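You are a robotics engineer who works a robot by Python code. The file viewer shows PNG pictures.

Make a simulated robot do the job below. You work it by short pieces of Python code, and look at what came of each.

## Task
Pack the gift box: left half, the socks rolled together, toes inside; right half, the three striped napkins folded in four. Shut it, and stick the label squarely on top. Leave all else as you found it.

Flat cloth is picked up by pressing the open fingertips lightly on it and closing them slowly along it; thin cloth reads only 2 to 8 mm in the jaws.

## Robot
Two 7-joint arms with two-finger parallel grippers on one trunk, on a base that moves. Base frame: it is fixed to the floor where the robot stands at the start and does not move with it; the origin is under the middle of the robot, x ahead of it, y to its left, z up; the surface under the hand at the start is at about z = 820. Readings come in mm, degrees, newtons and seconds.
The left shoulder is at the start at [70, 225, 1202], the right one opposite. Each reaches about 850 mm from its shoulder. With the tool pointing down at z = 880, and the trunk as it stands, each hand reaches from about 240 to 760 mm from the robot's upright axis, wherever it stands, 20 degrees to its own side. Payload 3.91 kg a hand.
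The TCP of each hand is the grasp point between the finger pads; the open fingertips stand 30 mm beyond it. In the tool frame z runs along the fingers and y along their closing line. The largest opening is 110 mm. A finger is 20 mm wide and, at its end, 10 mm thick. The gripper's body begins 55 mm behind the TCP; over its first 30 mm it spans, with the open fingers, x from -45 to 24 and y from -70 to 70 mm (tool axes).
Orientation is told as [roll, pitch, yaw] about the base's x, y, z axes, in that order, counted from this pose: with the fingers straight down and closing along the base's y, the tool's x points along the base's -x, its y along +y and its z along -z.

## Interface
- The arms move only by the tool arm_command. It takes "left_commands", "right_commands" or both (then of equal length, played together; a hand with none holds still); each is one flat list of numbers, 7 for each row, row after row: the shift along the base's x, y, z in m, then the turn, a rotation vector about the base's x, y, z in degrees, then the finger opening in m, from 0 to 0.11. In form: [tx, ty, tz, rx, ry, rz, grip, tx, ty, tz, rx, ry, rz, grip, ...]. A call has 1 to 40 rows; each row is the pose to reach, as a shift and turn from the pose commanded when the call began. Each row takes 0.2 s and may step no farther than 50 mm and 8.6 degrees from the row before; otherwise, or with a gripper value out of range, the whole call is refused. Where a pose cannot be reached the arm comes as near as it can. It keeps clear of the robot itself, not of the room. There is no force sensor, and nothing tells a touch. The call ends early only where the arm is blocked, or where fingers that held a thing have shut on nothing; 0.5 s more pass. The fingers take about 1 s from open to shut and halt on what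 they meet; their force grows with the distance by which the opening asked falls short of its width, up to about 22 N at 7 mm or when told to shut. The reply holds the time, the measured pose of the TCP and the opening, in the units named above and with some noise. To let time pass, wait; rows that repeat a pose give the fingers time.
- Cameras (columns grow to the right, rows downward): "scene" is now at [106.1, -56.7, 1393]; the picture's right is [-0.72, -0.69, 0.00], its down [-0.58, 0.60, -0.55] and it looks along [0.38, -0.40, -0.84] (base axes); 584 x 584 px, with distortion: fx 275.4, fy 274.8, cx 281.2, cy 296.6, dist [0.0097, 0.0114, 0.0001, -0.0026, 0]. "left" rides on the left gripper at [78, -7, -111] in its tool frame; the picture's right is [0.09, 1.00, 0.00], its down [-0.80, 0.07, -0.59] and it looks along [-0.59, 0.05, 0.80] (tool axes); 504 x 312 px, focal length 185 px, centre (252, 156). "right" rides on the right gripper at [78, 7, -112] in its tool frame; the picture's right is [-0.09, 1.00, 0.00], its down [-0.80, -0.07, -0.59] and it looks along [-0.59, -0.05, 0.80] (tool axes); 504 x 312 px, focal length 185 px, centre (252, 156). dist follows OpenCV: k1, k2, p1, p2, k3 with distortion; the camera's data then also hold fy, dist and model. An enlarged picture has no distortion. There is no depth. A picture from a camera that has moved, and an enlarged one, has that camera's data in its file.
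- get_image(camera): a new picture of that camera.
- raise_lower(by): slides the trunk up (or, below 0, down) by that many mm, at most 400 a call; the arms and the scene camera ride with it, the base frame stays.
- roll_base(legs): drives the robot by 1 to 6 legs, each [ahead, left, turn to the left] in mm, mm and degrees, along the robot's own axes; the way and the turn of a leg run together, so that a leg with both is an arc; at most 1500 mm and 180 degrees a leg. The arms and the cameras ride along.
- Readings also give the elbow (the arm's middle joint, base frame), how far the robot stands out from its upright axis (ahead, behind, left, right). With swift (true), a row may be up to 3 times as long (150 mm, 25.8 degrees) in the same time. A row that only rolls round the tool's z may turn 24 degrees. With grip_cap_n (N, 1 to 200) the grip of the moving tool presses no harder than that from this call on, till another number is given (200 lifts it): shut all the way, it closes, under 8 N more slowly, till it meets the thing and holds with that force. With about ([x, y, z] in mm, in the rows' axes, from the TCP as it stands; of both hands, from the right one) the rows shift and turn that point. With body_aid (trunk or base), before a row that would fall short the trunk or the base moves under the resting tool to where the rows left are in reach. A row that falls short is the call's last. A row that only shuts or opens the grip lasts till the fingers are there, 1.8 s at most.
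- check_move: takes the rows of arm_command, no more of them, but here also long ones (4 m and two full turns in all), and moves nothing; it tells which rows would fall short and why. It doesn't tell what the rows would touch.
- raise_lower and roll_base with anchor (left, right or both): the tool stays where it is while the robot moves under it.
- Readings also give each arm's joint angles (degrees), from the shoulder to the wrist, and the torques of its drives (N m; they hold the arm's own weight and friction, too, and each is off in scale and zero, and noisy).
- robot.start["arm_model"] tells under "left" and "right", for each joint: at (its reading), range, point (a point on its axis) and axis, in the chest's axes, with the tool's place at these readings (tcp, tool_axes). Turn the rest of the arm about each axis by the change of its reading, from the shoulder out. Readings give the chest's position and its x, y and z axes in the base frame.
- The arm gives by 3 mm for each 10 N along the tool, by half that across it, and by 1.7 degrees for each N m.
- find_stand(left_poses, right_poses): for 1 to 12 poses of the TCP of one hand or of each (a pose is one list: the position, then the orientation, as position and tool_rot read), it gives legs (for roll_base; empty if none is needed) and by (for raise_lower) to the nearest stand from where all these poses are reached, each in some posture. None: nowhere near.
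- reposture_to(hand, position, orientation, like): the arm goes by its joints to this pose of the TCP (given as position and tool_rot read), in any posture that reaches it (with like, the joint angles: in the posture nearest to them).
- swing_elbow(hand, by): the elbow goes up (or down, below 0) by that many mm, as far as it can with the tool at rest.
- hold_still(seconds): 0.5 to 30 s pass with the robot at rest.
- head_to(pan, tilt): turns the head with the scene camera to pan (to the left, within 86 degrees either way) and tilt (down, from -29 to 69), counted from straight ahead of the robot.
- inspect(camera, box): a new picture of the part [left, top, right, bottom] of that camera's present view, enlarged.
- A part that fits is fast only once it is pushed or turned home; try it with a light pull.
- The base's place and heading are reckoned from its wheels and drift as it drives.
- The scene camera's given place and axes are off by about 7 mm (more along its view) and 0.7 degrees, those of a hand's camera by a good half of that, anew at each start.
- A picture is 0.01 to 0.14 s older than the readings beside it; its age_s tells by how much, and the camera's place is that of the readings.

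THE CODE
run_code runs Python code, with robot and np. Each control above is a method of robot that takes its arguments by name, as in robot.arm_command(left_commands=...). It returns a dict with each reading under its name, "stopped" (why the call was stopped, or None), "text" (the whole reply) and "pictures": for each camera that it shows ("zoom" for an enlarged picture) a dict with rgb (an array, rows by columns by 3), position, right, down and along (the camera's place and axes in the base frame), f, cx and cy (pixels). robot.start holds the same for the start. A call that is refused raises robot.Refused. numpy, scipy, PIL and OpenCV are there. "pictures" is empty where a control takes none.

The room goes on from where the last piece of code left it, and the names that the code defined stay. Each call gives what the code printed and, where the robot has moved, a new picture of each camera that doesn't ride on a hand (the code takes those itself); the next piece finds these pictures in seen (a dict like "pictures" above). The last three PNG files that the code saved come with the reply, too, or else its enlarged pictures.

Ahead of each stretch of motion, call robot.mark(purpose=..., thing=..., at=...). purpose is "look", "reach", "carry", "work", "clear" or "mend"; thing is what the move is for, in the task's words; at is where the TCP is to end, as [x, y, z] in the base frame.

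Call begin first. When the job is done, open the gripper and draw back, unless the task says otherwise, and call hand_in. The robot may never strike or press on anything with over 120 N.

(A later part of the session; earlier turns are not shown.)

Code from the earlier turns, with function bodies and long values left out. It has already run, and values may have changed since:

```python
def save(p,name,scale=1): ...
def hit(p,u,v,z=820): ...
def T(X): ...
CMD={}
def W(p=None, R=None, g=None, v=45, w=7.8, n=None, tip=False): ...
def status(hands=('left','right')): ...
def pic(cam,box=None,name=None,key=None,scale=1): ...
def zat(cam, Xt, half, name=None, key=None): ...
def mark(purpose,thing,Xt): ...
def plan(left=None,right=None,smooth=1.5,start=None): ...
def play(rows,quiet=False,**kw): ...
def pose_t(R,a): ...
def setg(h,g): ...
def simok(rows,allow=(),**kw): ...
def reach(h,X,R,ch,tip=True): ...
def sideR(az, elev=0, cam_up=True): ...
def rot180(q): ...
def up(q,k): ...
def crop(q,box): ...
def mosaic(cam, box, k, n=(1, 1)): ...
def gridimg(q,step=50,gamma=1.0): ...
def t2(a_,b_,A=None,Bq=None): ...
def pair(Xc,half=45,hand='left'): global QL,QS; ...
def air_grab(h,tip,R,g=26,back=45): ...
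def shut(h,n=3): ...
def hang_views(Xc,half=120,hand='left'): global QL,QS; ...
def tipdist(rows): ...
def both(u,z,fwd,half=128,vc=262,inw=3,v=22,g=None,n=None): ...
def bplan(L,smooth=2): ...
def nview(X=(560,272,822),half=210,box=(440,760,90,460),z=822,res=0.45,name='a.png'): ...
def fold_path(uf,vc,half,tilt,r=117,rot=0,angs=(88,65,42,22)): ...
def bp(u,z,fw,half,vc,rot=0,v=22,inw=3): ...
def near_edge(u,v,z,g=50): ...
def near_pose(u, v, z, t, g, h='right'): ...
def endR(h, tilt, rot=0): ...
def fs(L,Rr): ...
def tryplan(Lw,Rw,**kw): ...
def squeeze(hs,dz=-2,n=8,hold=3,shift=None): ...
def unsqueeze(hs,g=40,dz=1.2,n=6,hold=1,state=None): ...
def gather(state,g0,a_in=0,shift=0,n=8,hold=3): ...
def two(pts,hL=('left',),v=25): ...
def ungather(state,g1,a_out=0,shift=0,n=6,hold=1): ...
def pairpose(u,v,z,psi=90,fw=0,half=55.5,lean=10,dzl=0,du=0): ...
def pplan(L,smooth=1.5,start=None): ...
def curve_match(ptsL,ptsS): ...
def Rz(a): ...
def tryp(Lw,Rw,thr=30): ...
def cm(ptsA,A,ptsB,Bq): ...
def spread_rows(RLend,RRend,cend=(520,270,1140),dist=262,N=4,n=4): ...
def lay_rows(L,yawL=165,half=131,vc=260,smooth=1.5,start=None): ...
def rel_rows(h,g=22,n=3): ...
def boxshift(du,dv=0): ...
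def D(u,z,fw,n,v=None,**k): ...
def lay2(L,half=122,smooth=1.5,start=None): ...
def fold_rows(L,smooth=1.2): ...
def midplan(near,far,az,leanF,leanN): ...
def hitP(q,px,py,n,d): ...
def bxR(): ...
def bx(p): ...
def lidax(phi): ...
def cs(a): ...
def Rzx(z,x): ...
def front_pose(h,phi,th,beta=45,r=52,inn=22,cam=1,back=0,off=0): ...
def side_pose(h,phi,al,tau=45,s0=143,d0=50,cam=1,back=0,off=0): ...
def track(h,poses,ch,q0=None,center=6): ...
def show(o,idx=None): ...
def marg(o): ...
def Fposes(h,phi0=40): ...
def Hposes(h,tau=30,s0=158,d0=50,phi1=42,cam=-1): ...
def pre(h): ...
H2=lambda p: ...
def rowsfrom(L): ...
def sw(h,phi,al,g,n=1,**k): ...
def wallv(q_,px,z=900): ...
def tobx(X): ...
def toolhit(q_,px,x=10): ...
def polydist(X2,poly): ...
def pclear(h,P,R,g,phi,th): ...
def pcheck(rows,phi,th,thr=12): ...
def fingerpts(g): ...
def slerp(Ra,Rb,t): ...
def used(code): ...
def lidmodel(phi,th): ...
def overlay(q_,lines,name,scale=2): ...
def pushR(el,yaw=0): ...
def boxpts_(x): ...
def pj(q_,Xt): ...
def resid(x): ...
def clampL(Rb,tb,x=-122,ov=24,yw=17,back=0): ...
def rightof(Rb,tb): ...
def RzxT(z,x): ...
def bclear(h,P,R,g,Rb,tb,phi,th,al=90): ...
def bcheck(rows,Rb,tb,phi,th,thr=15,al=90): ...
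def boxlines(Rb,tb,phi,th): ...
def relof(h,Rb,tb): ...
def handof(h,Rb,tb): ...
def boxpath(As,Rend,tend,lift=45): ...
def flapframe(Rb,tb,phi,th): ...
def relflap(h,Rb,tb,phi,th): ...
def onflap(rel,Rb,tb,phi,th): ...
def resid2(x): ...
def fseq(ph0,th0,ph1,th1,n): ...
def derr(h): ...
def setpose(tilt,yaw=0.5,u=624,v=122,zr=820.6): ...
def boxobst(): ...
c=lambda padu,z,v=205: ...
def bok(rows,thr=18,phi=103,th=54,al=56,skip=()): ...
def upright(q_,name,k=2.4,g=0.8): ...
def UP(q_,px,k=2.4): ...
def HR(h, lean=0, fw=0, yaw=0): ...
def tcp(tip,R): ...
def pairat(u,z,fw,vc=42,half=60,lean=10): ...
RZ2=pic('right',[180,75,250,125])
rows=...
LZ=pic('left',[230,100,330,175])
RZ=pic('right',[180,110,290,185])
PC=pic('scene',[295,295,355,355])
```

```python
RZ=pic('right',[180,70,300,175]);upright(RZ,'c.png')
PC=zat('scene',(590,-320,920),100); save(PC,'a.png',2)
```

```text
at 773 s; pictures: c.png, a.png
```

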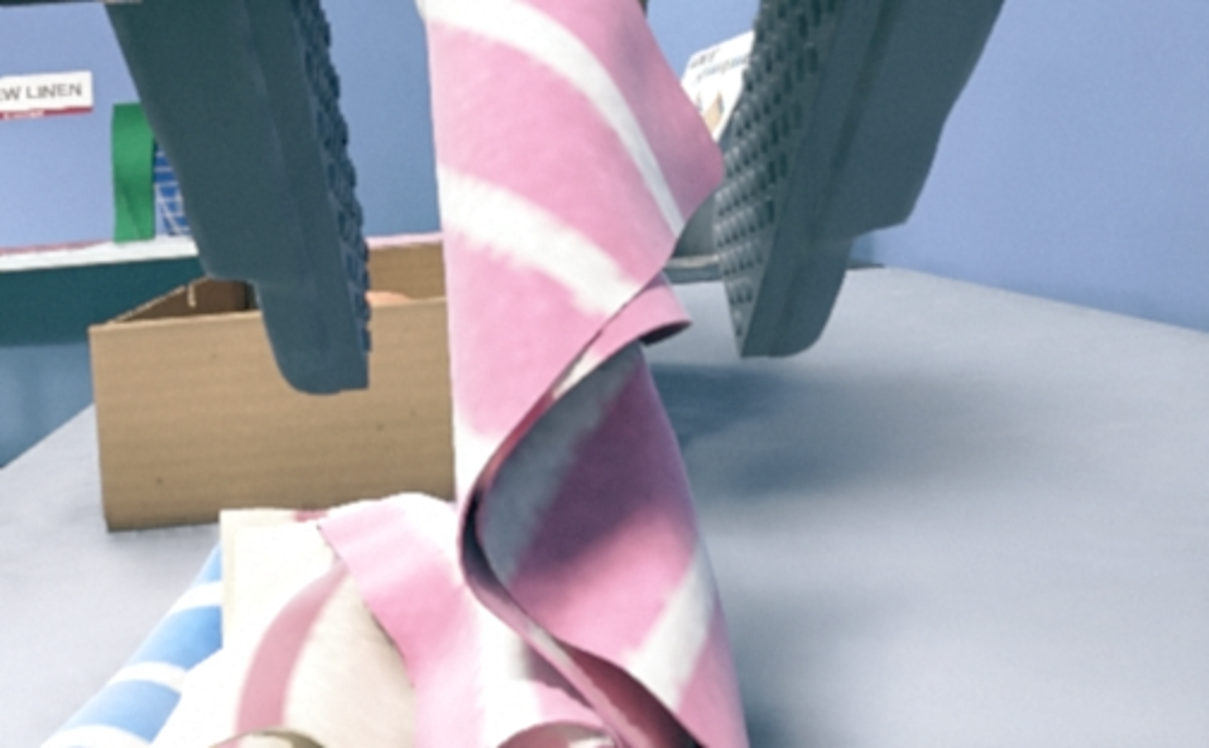

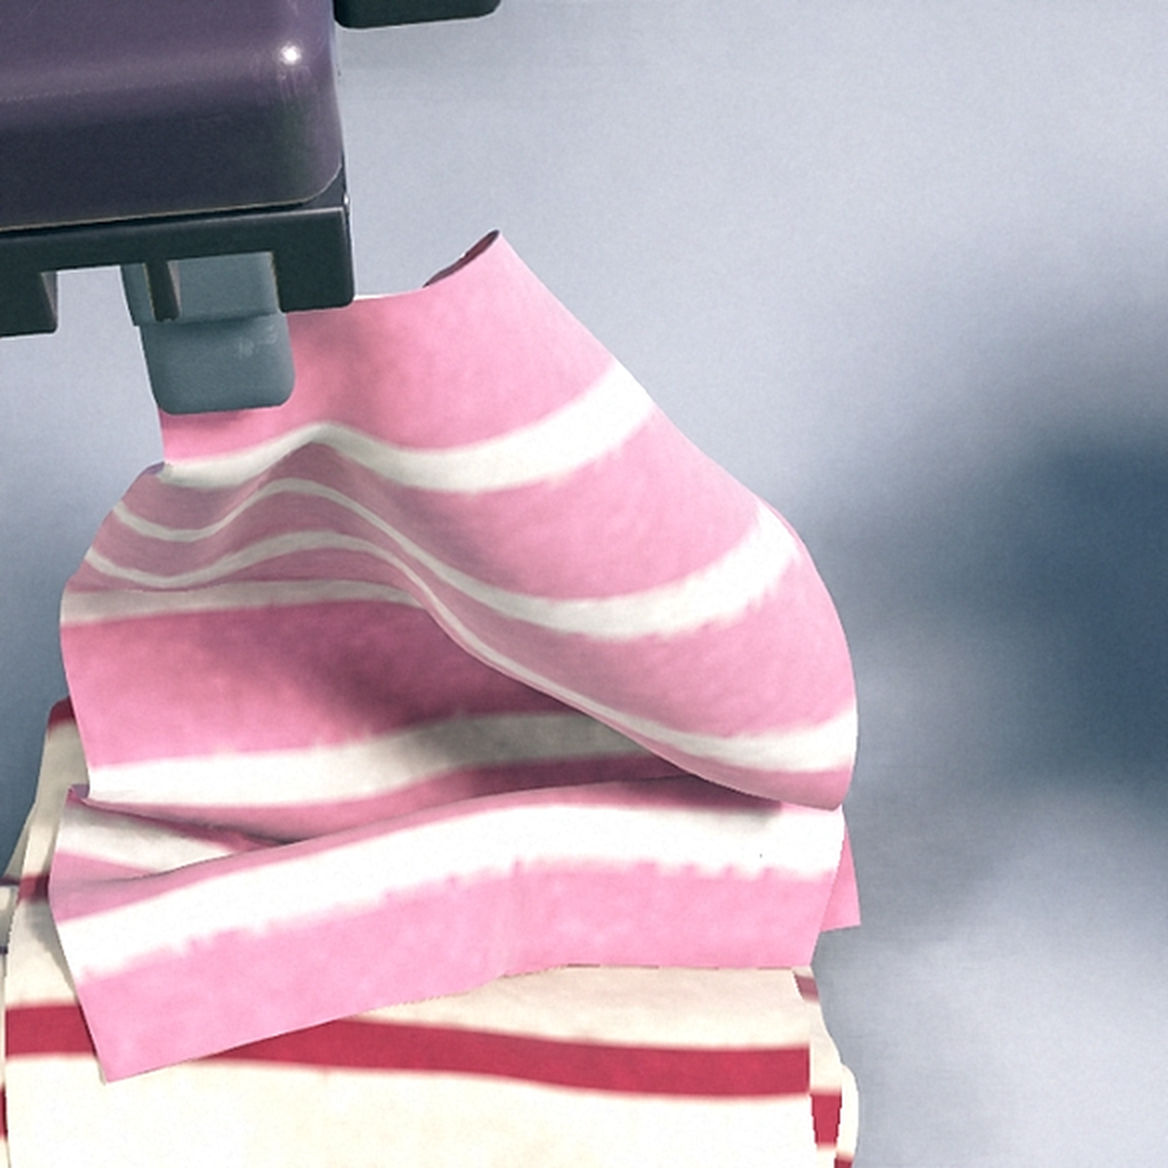

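```python
print('#5 edge',t2(UP(RZ,(482,462)),H2((857,735)),RZ,PC))
print('#6 edge',t2(UP(RZ,(625,302)),H2((780,525)),RZ,PC))
print('edge');cm([UP(RZ,p) for p in[(470,500),(510,435),(550,385),(590,340)]],RZ,[H2(p) for p in[(840,805),(852,770),(857,720),(850,650),(825,590),(790,530),(740,487)]],PC)
print('stripe6 lower');cm([UP(RZ,p) for p in[(450,225),(500,255),(550,285),(590,312)]],RZ,[H2(p) for p in[(400,550),(480,605),(560,632),(650,638),(720,615),(795,555)]],PC)
print('stripe7 lower');cm([UP(RZ,p) for p in[(440,22),(520,45),(580,95),(630,170)]],RZ,[H2(p) for p in[(320,445),(380,480),(470,492),(550,478),(610,447),(652,405)]],PC)
print('outer corner ray'); 
for z in(930,945,960): print(z,T(hit(LZ,*UP(LZ,(449,464)),z)).round(),T(hit(LZ,*UP(LZ,(667,541)),z)).round())
```

```text
#5 edge (array([ 570.3, -367. ,  903.6]), [0.7, 0.7])
#6 edge (array([ 597.9, -354.2,  926.8]), [0.5, 0.5])
edge
(307.4583333333333, 102.95833333333331) (array([ 568.4, -367.1,  897.9]), [0.0, 0.0])
(290.79166666666663, 130.04166666666666) (array([ 575.8, -366.7,  907.9]), [0.1, 0.1])
(274.125, 150.875) (array([ 583.3, -364.5,  915.3]), [0.0, 0.0])
(257.4583333333333, 169.625) (array([ 591. , -360. ,  921.7]), [0.1, 0.1])
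stripe6 lower
(315.79166666666663, 217.54166666666666) (array([ 568.4, -310.9,  941.2]), [0.0, 0.0])
(294.9583333333333, 205.04166666666666) (array([ 578.8, -299.4,  933.3]), [0.0, 0.0])
(274.125, 192.54166666666666) (array([ 589.6, -293.6,  925.4]), [0.0, 0.0])
(257.4583333333333, 181.29166666666666) (array([ 591.8, -356. ,  926.1]), [0.0, 0.0])
stripe7 lower
(319.9583333333333, 302.125) (array([ 569.4, -276.6,  987.6]), [0.0, 0.0])
(286.625, 292.5416666666667) (array([ 585. , -321.7,  976.9]), [0.1, 0.1])
(261.625, 271.7083333333333) (array([ 595.9, -327.1,  965.7]), [0.0, 0.0])
(240.79166666666663, 240.45833333333331) (array([ 604.6, -328.3,  950.1]), [0.1, 0.1])
outer corner ray
930 [ 639. -306.  930.] [ 607. -296.  930.]
945 [ 634. -295.  945.] [ 604. -287.  945.]
960 [ 629. -285.  960.] [ 602. -277.  960.]
at 773 s; pictures: none, as the robot has not moved
```

```python
mark('reach','pink napkin: second corner of its end',(575,-385,1015))
rows=plan(None,[W(np.array([572,-395,914.]),HR('right',68,0),32,tip=True,n=3),W(np.array([572,-340,897.]),HR('right',68,0),30,tip=True,n=3)],smooth=0.8)
simok(rows,thr=25);play(rows)
RZ=pic('right',[180,70,320,180]);upright(RZ,'c.png')
PC=zat('scene',(590,-320,920),100); save(PC,'a.png',2)
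```

```text
right rows 7 ikerr 0.0 qmin [  59   60 -105   90  -33   44   36] qmax [ 77  69 -95  94 -21  50  38] 
   near {}
t 774.7 rows 7
right T [ 571.9 -368.3  908.4] tip [ 572.  -340.5  897.1] err [-0.1 -0.5  0.2] aerr 0.3 open 29.8 q [  64   61 -102   92  -16   44   41] elb [ 337 -708 1202]
at 775 s; pictures: scene, c.png, a.png
```

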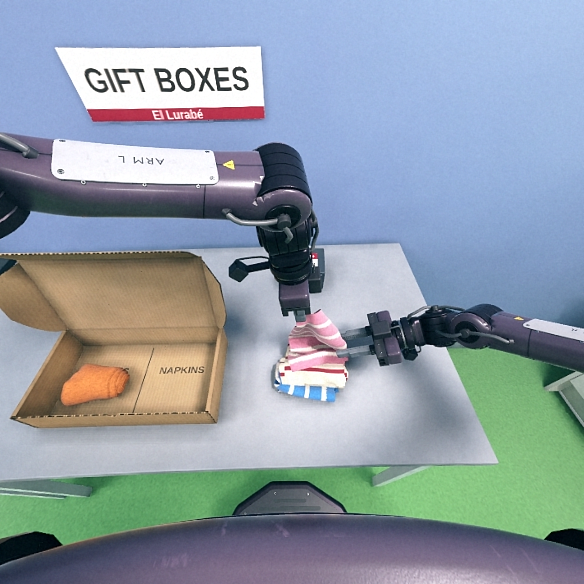

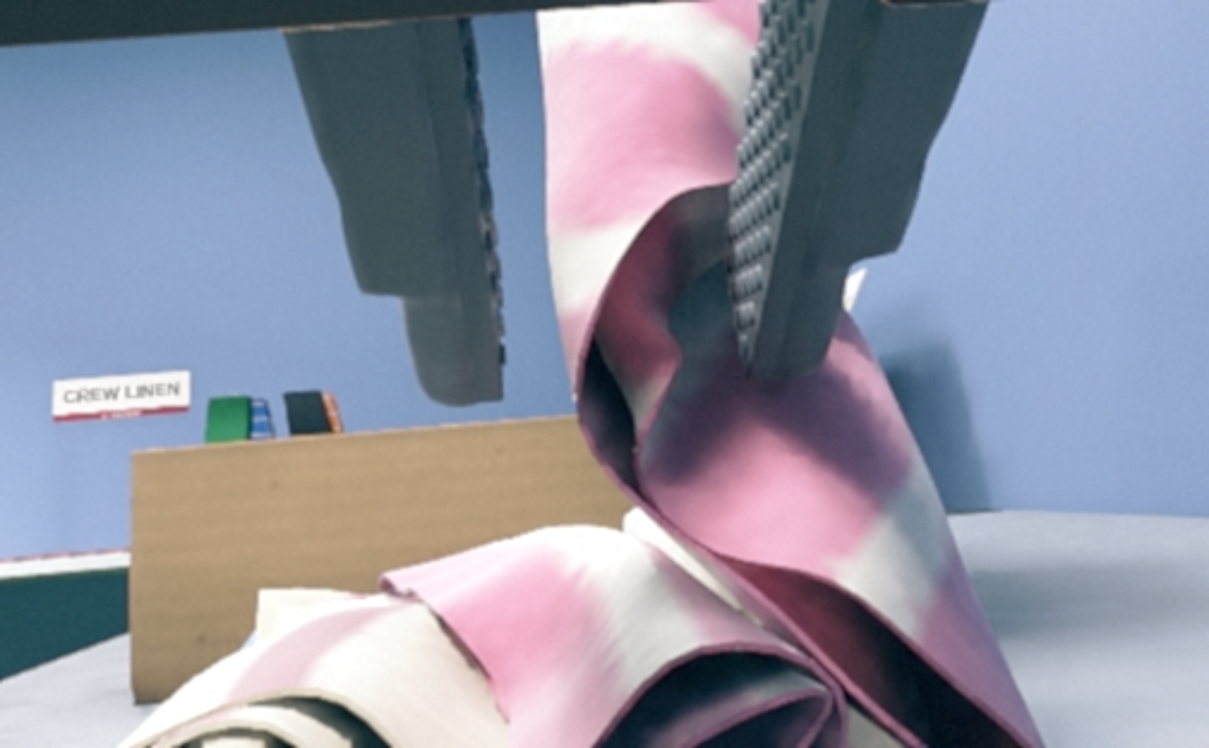

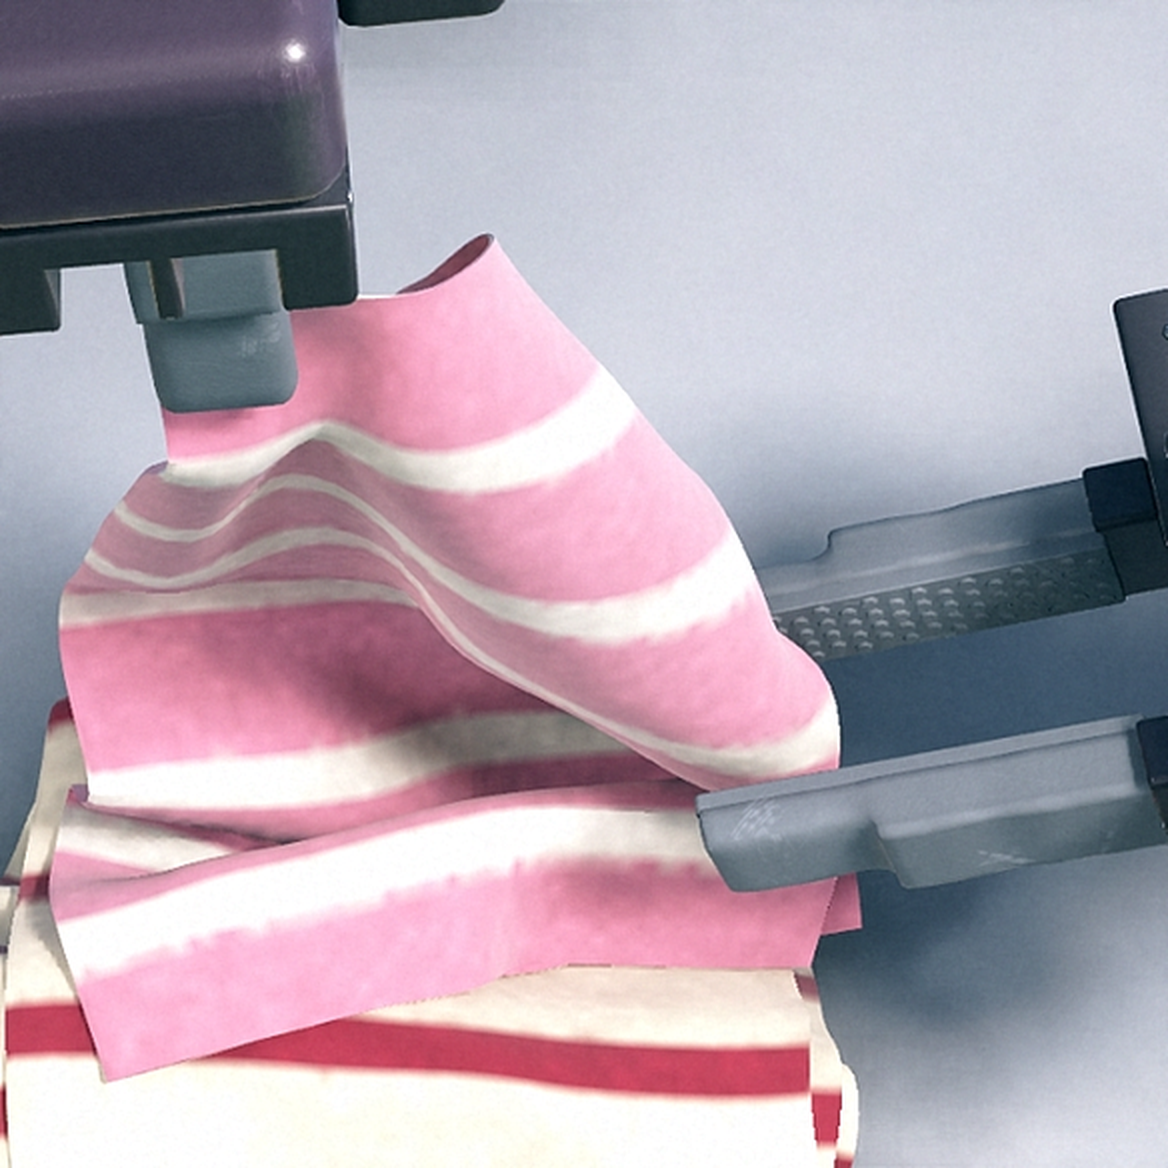

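```python
rows=plan(None,[W(np.array([568,-331,897.]),HR('right',70,0),14,tip=True,n=2),W(np.array([570,-331,925.]),HR('right',80,0),14,tip=True,n=3),W(np.array([572,-334,952.]),HR('right',88,0),14,tip=True,n=3)],smooth=0.8)
simok(rows,thr=25);play(rows)
RZ=pic('right',[180,70,320,180]);upright(RZ,'c.png')
PC=zat('scene',(590,-320,950),100); save(PC,'a.png',2)
LZ=pic('left',[230,100,330,175]);upright(LZ,'b.png')
```

```text
right rows 9 ikerr 0.0 qmin [  48   60 -101   88  -16   45   40] qmax [ 62  60 -85  91  -7  61  45] 
   near {('cam', 'table'): (23, 5)}
t 777.1 rows 9
right T [ 571.8 -364.7  952.8] tip [ 571.8 -334.7  951.7] err [-0.2 -0.7 -0.2] aerr 0.2 open 12.7 q [ 51  61 -91  88  -2  60  49] elb [ 320 -706 1174]
at 777 s; pictures: scene, c.png, a.png, b.png
```

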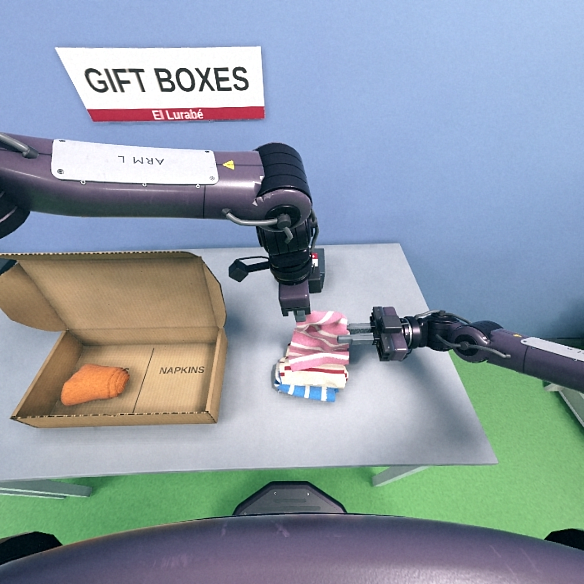

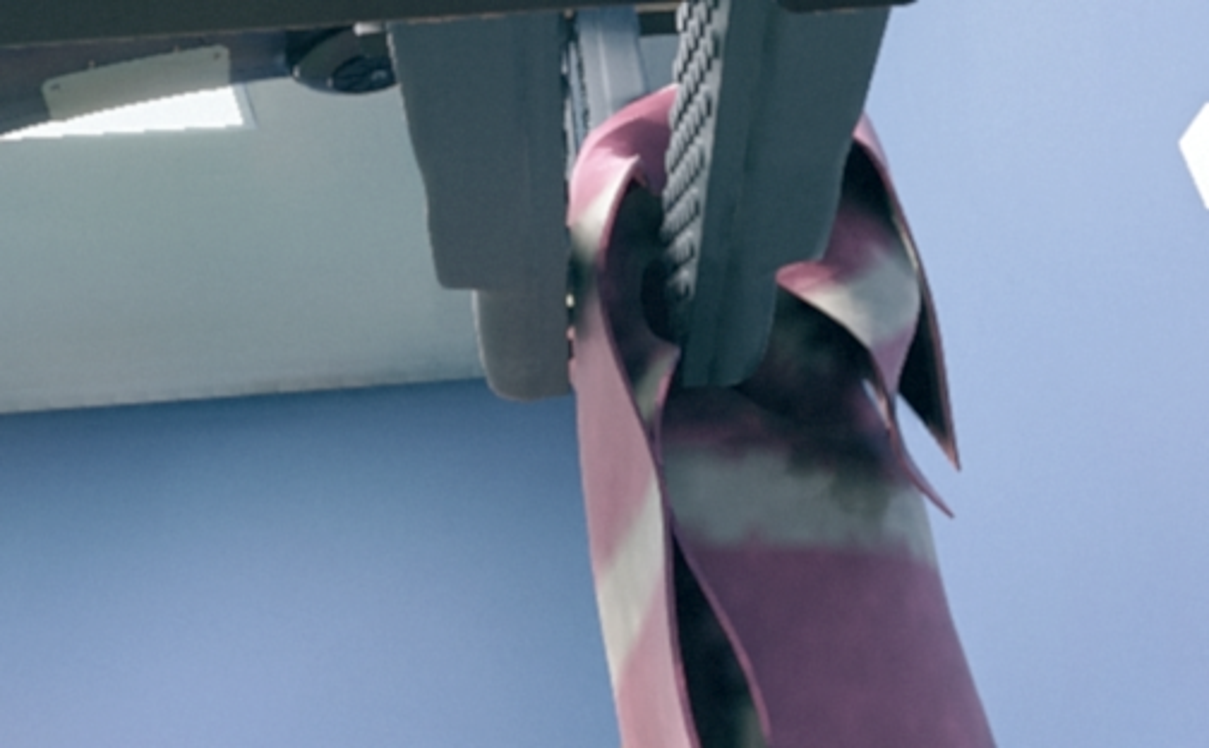

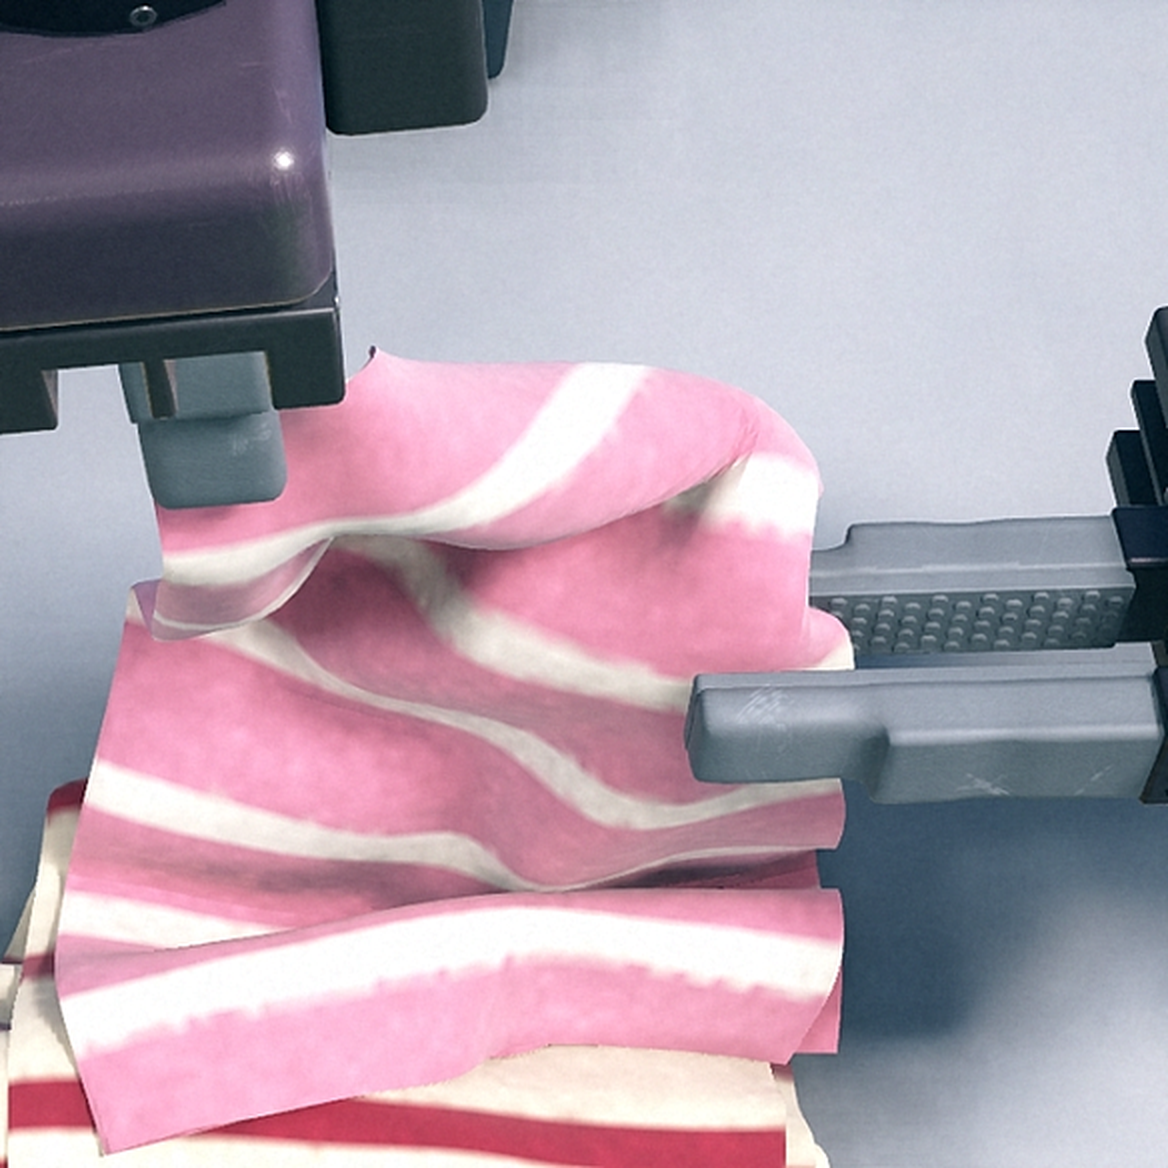

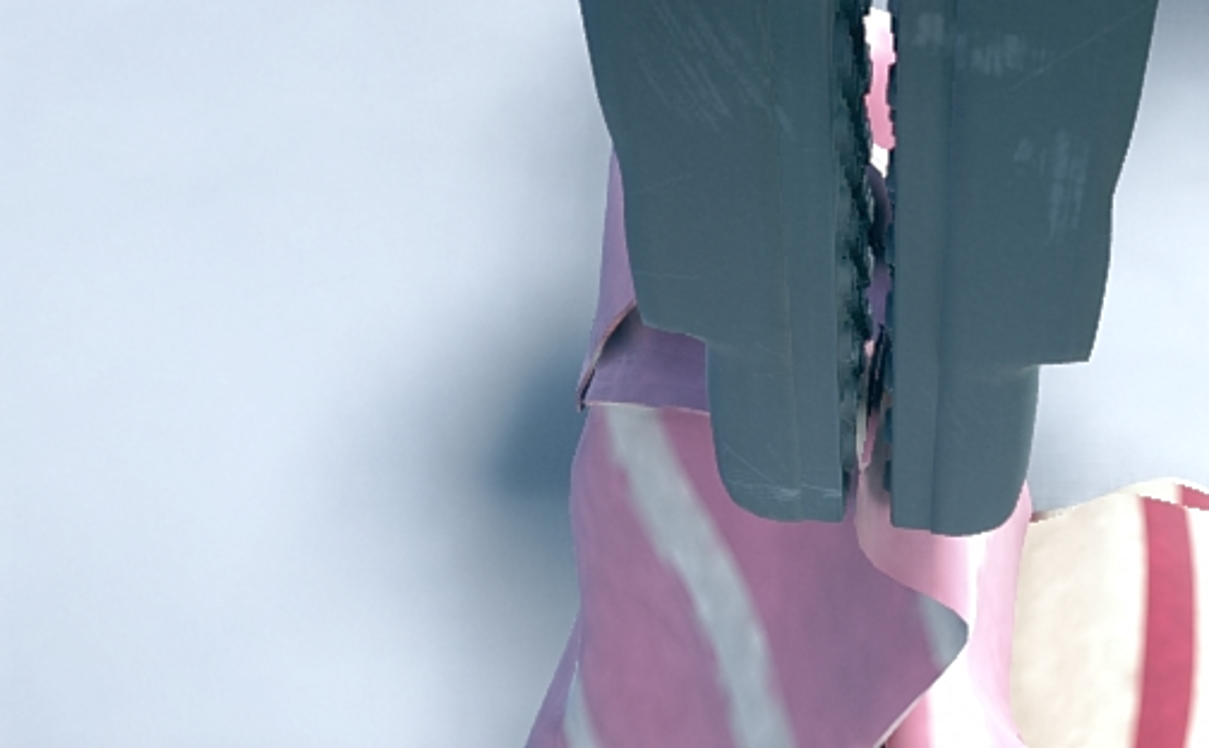

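```python
def two_(u,zr,leanL=22,leanR=85,vc=-290,n=None,dz=92,du=0,g=0,v=30):
    return W(np.array([u+du,vc+51,zr+dz]),HR('left',leanL,0),g,tip=True,n=n,v=v),W(np.array([u,vc-51,zr]),HR('right',leanR,0),g,tip=True,n=n,v=v)
st={'left':CMD['left'],'right':(CMD['right'][0],CMD['right'][1],0)}
ws=[two_(570,985,14,n=3),two_(560,1095,25,n=5),two_(412,1090,25,n=7),two_(408,1030,25,n=4)]
rows=plan([w[0] for w in ws],[w[1] for w in ws],start=st)
try: bok(rows,15);simok(rows,thr=25)
except Exception as e: print(e)
```

```text
left rows 21 ikerr 0.0 qmin [ 110   15 -108   97  -66   19   84] qmax [127  42 -88 139 -58  35 112] 
   near {}
right rows 21 ikerr 0.0 qmin [ 41  61 -90  89 -11  50  41] qmax [ 59  98 -80 134  -3  60  59] 
   near {}
at 777 s; pictures: scene
```

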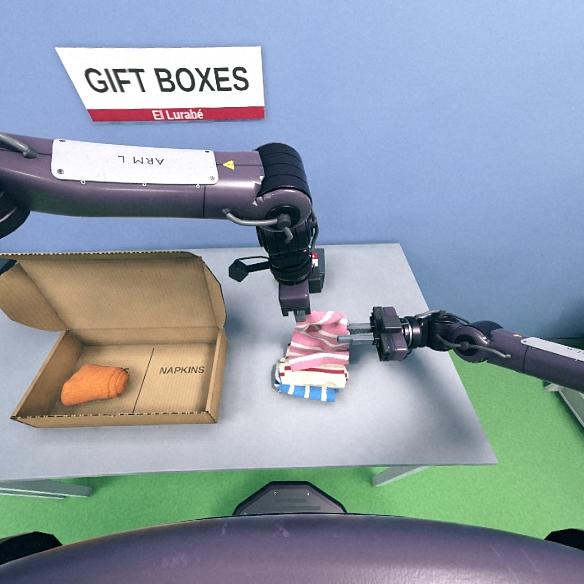

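```python
import inspect as _insp
print(status())
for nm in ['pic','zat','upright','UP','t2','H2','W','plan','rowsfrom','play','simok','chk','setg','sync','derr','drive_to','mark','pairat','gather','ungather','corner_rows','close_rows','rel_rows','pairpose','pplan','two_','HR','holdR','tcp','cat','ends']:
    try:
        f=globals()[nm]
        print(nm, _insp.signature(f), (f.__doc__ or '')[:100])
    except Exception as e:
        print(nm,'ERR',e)
q=pic('scene',None,'s0.png',2)
```

```text
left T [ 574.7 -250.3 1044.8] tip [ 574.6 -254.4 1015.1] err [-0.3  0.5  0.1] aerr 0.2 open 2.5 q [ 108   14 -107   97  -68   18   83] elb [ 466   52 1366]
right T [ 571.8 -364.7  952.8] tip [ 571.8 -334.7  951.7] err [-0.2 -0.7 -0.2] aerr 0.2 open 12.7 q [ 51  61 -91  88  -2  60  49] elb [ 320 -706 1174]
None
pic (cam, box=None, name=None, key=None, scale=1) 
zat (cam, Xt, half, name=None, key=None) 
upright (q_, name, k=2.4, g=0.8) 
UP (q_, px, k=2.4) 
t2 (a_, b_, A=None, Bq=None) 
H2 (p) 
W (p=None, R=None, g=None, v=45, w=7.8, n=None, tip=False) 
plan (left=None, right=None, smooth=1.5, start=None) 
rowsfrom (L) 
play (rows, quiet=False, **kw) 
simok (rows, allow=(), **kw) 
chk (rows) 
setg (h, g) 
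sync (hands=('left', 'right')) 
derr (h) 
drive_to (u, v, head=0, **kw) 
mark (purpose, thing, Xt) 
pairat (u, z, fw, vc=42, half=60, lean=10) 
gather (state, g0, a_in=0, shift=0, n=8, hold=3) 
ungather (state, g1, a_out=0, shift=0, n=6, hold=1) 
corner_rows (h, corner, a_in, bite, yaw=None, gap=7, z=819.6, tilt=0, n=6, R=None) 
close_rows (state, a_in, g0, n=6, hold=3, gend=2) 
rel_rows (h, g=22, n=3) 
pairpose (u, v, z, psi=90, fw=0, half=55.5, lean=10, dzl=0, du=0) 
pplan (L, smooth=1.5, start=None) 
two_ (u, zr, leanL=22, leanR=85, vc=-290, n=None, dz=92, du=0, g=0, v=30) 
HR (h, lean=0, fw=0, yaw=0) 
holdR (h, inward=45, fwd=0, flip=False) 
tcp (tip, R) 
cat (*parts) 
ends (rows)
at 777 s; pictures: s0.png
```

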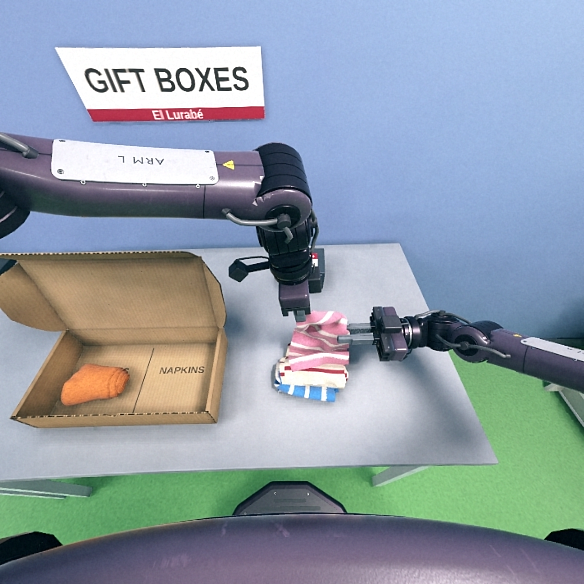

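```python
q1=pic('scene',[250,270,390,410],'s1.png')
qr=pic('right'); upright(qr,'r1.png')
ql=pic('left'); upright(ql,'l1.png')
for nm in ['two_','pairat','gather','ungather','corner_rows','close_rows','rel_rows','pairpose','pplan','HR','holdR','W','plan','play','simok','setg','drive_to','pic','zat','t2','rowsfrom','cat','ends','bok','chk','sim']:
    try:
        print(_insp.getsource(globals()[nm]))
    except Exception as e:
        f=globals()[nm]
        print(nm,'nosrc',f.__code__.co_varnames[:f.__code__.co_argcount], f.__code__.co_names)
```

```text
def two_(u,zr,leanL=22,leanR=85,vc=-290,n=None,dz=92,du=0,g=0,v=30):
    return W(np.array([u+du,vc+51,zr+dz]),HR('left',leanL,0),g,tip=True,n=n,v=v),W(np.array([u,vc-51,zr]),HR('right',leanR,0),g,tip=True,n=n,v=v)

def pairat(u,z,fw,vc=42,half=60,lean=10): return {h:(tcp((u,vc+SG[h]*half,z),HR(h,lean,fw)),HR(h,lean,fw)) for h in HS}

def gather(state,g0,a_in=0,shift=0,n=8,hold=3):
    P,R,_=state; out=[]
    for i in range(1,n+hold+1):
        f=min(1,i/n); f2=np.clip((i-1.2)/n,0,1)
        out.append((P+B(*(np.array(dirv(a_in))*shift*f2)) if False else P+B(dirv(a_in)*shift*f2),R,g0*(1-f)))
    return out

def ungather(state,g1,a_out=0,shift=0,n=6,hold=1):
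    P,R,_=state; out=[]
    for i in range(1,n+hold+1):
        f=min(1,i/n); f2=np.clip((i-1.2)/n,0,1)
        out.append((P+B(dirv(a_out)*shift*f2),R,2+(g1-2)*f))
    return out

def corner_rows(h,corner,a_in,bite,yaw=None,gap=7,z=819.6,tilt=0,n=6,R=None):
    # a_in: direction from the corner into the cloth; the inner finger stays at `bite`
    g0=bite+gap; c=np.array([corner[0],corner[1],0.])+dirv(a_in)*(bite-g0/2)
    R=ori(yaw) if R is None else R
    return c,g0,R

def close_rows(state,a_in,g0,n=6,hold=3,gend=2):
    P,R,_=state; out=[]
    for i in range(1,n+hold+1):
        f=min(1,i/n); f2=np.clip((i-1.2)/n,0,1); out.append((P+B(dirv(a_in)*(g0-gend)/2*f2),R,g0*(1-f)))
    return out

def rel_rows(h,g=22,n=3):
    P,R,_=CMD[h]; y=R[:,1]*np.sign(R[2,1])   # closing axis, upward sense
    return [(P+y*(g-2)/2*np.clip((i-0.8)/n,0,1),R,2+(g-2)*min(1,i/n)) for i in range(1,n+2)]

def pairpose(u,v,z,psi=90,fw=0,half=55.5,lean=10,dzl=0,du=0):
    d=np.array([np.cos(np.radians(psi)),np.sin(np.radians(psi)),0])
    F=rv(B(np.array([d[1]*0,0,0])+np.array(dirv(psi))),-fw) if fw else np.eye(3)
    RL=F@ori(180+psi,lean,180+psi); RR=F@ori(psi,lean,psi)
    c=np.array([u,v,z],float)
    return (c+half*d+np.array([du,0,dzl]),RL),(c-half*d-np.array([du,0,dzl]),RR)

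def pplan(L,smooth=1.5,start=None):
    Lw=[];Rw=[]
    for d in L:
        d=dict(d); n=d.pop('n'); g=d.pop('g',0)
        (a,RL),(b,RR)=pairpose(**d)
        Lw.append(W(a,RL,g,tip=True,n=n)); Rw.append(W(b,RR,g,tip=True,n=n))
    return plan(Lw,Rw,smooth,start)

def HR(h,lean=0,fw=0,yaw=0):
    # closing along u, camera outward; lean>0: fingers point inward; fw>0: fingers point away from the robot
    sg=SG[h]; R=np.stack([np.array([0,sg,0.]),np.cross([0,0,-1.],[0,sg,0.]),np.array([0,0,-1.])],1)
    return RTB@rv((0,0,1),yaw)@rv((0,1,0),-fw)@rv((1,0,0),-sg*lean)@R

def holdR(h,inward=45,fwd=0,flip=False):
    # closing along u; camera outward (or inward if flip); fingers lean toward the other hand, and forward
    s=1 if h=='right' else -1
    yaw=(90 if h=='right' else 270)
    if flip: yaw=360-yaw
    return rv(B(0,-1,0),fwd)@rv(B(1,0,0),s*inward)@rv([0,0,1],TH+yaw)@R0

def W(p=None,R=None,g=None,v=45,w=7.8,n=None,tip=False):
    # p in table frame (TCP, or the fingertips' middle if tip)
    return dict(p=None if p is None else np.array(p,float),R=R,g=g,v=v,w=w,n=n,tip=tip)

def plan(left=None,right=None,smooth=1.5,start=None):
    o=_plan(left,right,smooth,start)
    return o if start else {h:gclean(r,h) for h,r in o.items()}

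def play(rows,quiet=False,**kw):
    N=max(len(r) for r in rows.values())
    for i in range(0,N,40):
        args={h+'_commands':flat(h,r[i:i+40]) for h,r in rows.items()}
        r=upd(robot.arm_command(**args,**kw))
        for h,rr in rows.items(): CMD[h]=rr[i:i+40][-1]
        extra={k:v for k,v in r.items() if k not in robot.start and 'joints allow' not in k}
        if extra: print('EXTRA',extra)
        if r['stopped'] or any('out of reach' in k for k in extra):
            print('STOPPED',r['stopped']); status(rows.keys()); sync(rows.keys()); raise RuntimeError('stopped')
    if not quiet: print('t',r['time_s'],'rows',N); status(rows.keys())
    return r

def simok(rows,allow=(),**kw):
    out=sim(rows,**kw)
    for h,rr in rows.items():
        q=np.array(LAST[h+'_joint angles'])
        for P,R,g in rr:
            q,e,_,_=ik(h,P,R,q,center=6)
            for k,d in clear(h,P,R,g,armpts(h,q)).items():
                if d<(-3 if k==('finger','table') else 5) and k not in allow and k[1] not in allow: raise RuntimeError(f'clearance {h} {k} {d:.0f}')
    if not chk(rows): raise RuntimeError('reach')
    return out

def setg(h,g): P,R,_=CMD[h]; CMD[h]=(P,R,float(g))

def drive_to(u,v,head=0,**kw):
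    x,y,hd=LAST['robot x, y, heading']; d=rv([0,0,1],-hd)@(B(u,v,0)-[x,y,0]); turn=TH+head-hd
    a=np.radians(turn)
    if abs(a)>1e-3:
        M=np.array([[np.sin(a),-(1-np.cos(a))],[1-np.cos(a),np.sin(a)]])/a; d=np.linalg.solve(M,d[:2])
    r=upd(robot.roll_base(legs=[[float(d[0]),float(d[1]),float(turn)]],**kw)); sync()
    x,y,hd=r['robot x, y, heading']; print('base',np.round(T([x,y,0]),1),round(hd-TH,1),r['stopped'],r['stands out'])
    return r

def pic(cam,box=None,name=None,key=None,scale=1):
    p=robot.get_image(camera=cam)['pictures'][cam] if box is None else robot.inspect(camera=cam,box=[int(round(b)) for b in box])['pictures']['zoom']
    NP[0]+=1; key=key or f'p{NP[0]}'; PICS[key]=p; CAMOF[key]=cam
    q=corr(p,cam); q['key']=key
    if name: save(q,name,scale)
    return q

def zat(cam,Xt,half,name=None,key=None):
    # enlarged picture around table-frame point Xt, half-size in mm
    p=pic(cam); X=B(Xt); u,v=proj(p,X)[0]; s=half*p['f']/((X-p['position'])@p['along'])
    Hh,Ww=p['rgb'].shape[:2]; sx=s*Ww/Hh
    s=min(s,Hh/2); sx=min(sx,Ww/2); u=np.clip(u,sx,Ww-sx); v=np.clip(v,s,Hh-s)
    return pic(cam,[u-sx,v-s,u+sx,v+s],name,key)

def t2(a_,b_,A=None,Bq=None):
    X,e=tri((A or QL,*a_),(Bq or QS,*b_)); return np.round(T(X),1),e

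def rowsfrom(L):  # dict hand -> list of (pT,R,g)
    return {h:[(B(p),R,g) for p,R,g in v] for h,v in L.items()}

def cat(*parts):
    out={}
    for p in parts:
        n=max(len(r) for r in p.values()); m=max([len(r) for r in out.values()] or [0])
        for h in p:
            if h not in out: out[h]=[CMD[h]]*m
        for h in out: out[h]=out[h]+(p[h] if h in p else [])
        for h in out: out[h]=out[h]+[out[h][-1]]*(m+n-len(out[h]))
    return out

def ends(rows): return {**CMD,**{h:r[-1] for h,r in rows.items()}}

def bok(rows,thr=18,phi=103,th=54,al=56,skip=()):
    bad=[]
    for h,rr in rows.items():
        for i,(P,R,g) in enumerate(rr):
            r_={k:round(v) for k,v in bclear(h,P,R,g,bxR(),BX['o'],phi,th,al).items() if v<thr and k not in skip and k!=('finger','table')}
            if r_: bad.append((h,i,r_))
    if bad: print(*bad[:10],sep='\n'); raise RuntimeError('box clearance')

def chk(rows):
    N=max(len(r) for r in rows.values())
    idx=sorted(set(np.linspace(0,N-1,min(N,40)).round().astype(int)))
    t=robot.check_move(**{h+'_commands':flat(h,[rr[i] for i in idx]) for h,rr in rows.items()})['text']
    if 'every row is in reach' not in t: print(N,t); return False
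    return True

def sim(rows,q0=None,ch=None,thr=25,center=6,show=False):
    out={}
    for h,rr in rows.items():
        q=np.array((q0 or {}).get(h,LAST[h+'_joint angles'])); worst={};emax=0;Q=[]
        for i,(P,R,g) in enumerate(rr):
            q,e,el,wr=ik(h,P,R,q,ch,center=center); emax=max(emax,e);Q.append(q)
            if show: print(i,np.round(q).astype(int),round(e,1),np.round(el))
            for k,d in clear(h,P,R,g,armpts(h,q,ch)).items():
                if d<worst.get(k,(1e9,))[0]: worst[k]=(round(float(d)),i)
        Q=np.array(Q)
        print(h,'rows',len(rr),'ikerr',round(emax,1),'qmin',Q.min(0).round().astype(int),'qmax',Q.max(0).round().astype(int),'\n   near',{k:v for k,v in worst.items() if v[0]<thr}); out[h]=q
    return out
at 777 s; pictures: s1.png, r1.png, l1.png
```

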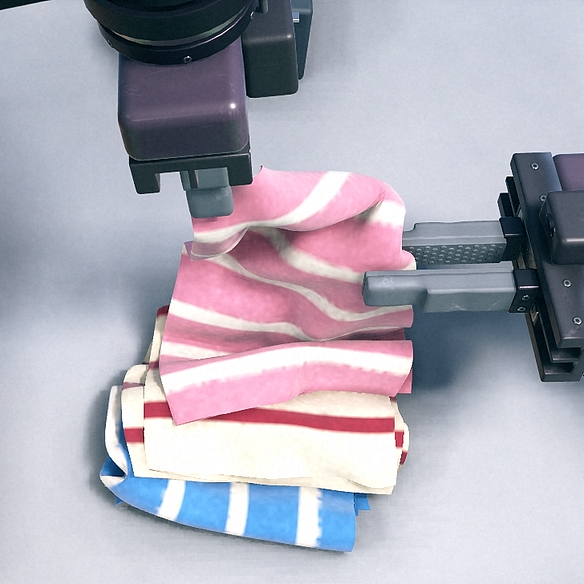

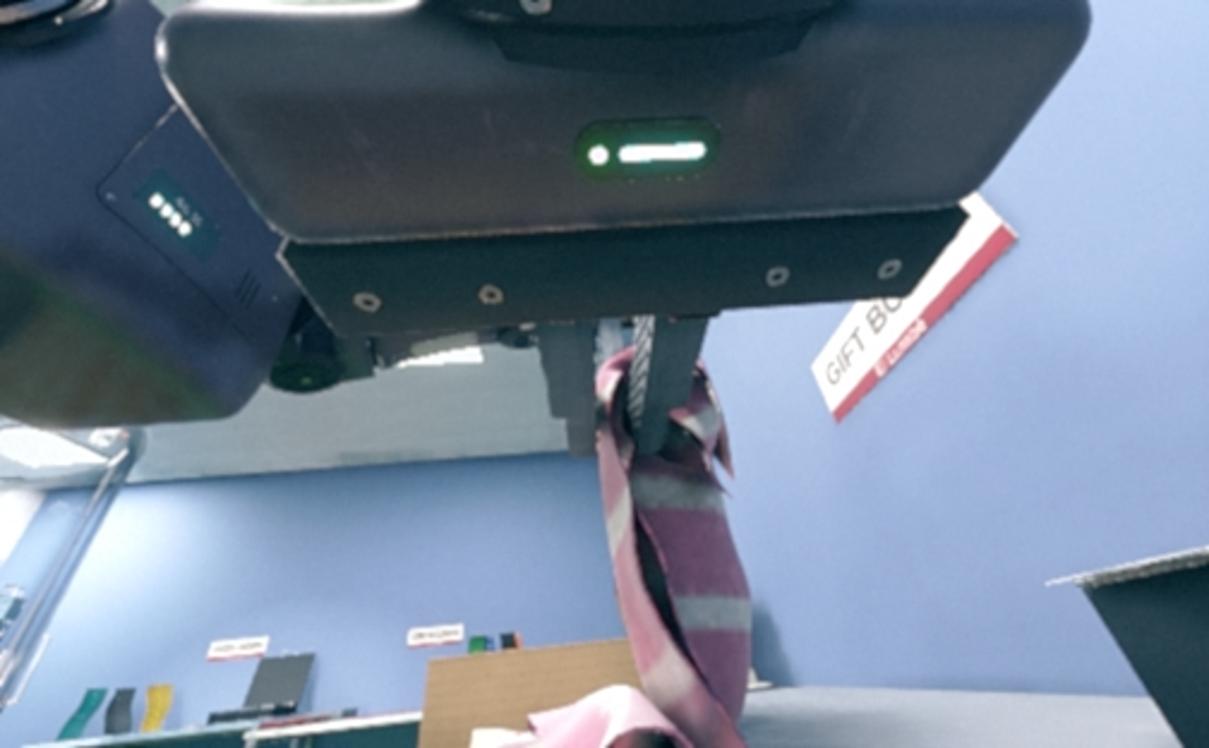

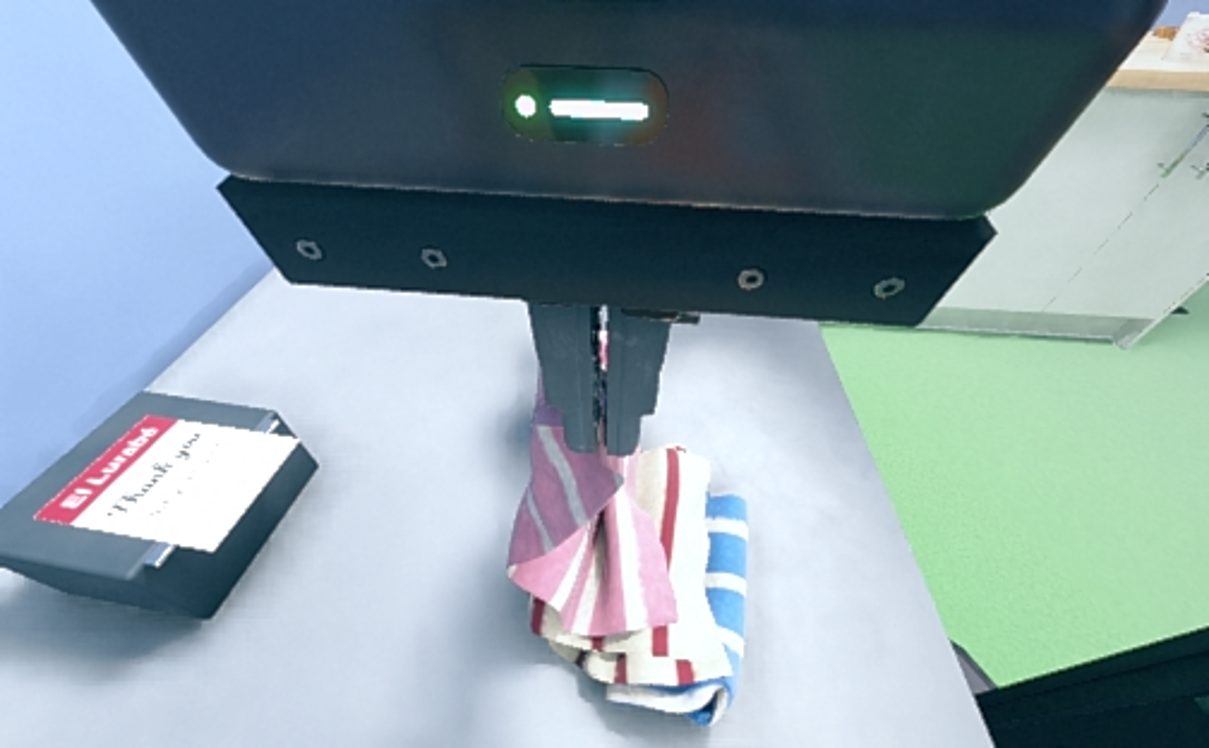

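```python
mark('mend','pink napkin',(408,-341,1030))
P,R,g=CMD['right']
cl={'right':[(P,R,0.)]*3}
play(cl,grip_cap_n=22); setg('right',0)
L=[two_(570,985,14),two_(560,1095,25)]
rows=plan([a for a,b in L],[b for a,b in L])
simok(rows); play(rows)
q1=pic('scene',[200,200,420,420],'s1.png')
qr=pic('right'); upright(qr,'r1.png')
ql=pic('left'); upright(ql,'l1.png')
```

```text
t 782.6 rows 3
right T [ 572.3 -364.8  953. ] tip [ 572.2 -334.8  952. ] err [ 0.3 -0.8 -0. ] aerr 0.3 open 2.8 q [ 51  60 -91  88  -2  60  49] elb [ 320 -706 1173]
left rows 8 ikerr 0.0 qmin [ 110   15 -107   97  -66   19   84] qmax [ 125   32 -100  105  -62   36   86] 
   near {}
right rows 8 ikerr 0.0 qmin [ 51  61 -90  89 -11  54  49] qmax [ 60  76 -80 109  -3  60  59] 
   near {}
t 784.7 rows 8
left T [ 559.7 -226.3 1213.9] tip [ 559.7 -239.1 1186.7] err [-0.3 -0.  -0.3] aerr 0.2 open 2.5 q [120  33 -93 105 -68  33  84] elb [ 412  142 1406]
right T [ 560.3 -371.6 1097.8] tip [ 560.3 -341.7 1095.1] err [ 0.3 -0.7  0.2] aerr 0.1 open 2.8 q [ 64  77 -86 110 -10  54  60] elb [ 272 -744 1240]
at 785 s; pictures: scene, s1.png, r1.png, l1.png
```

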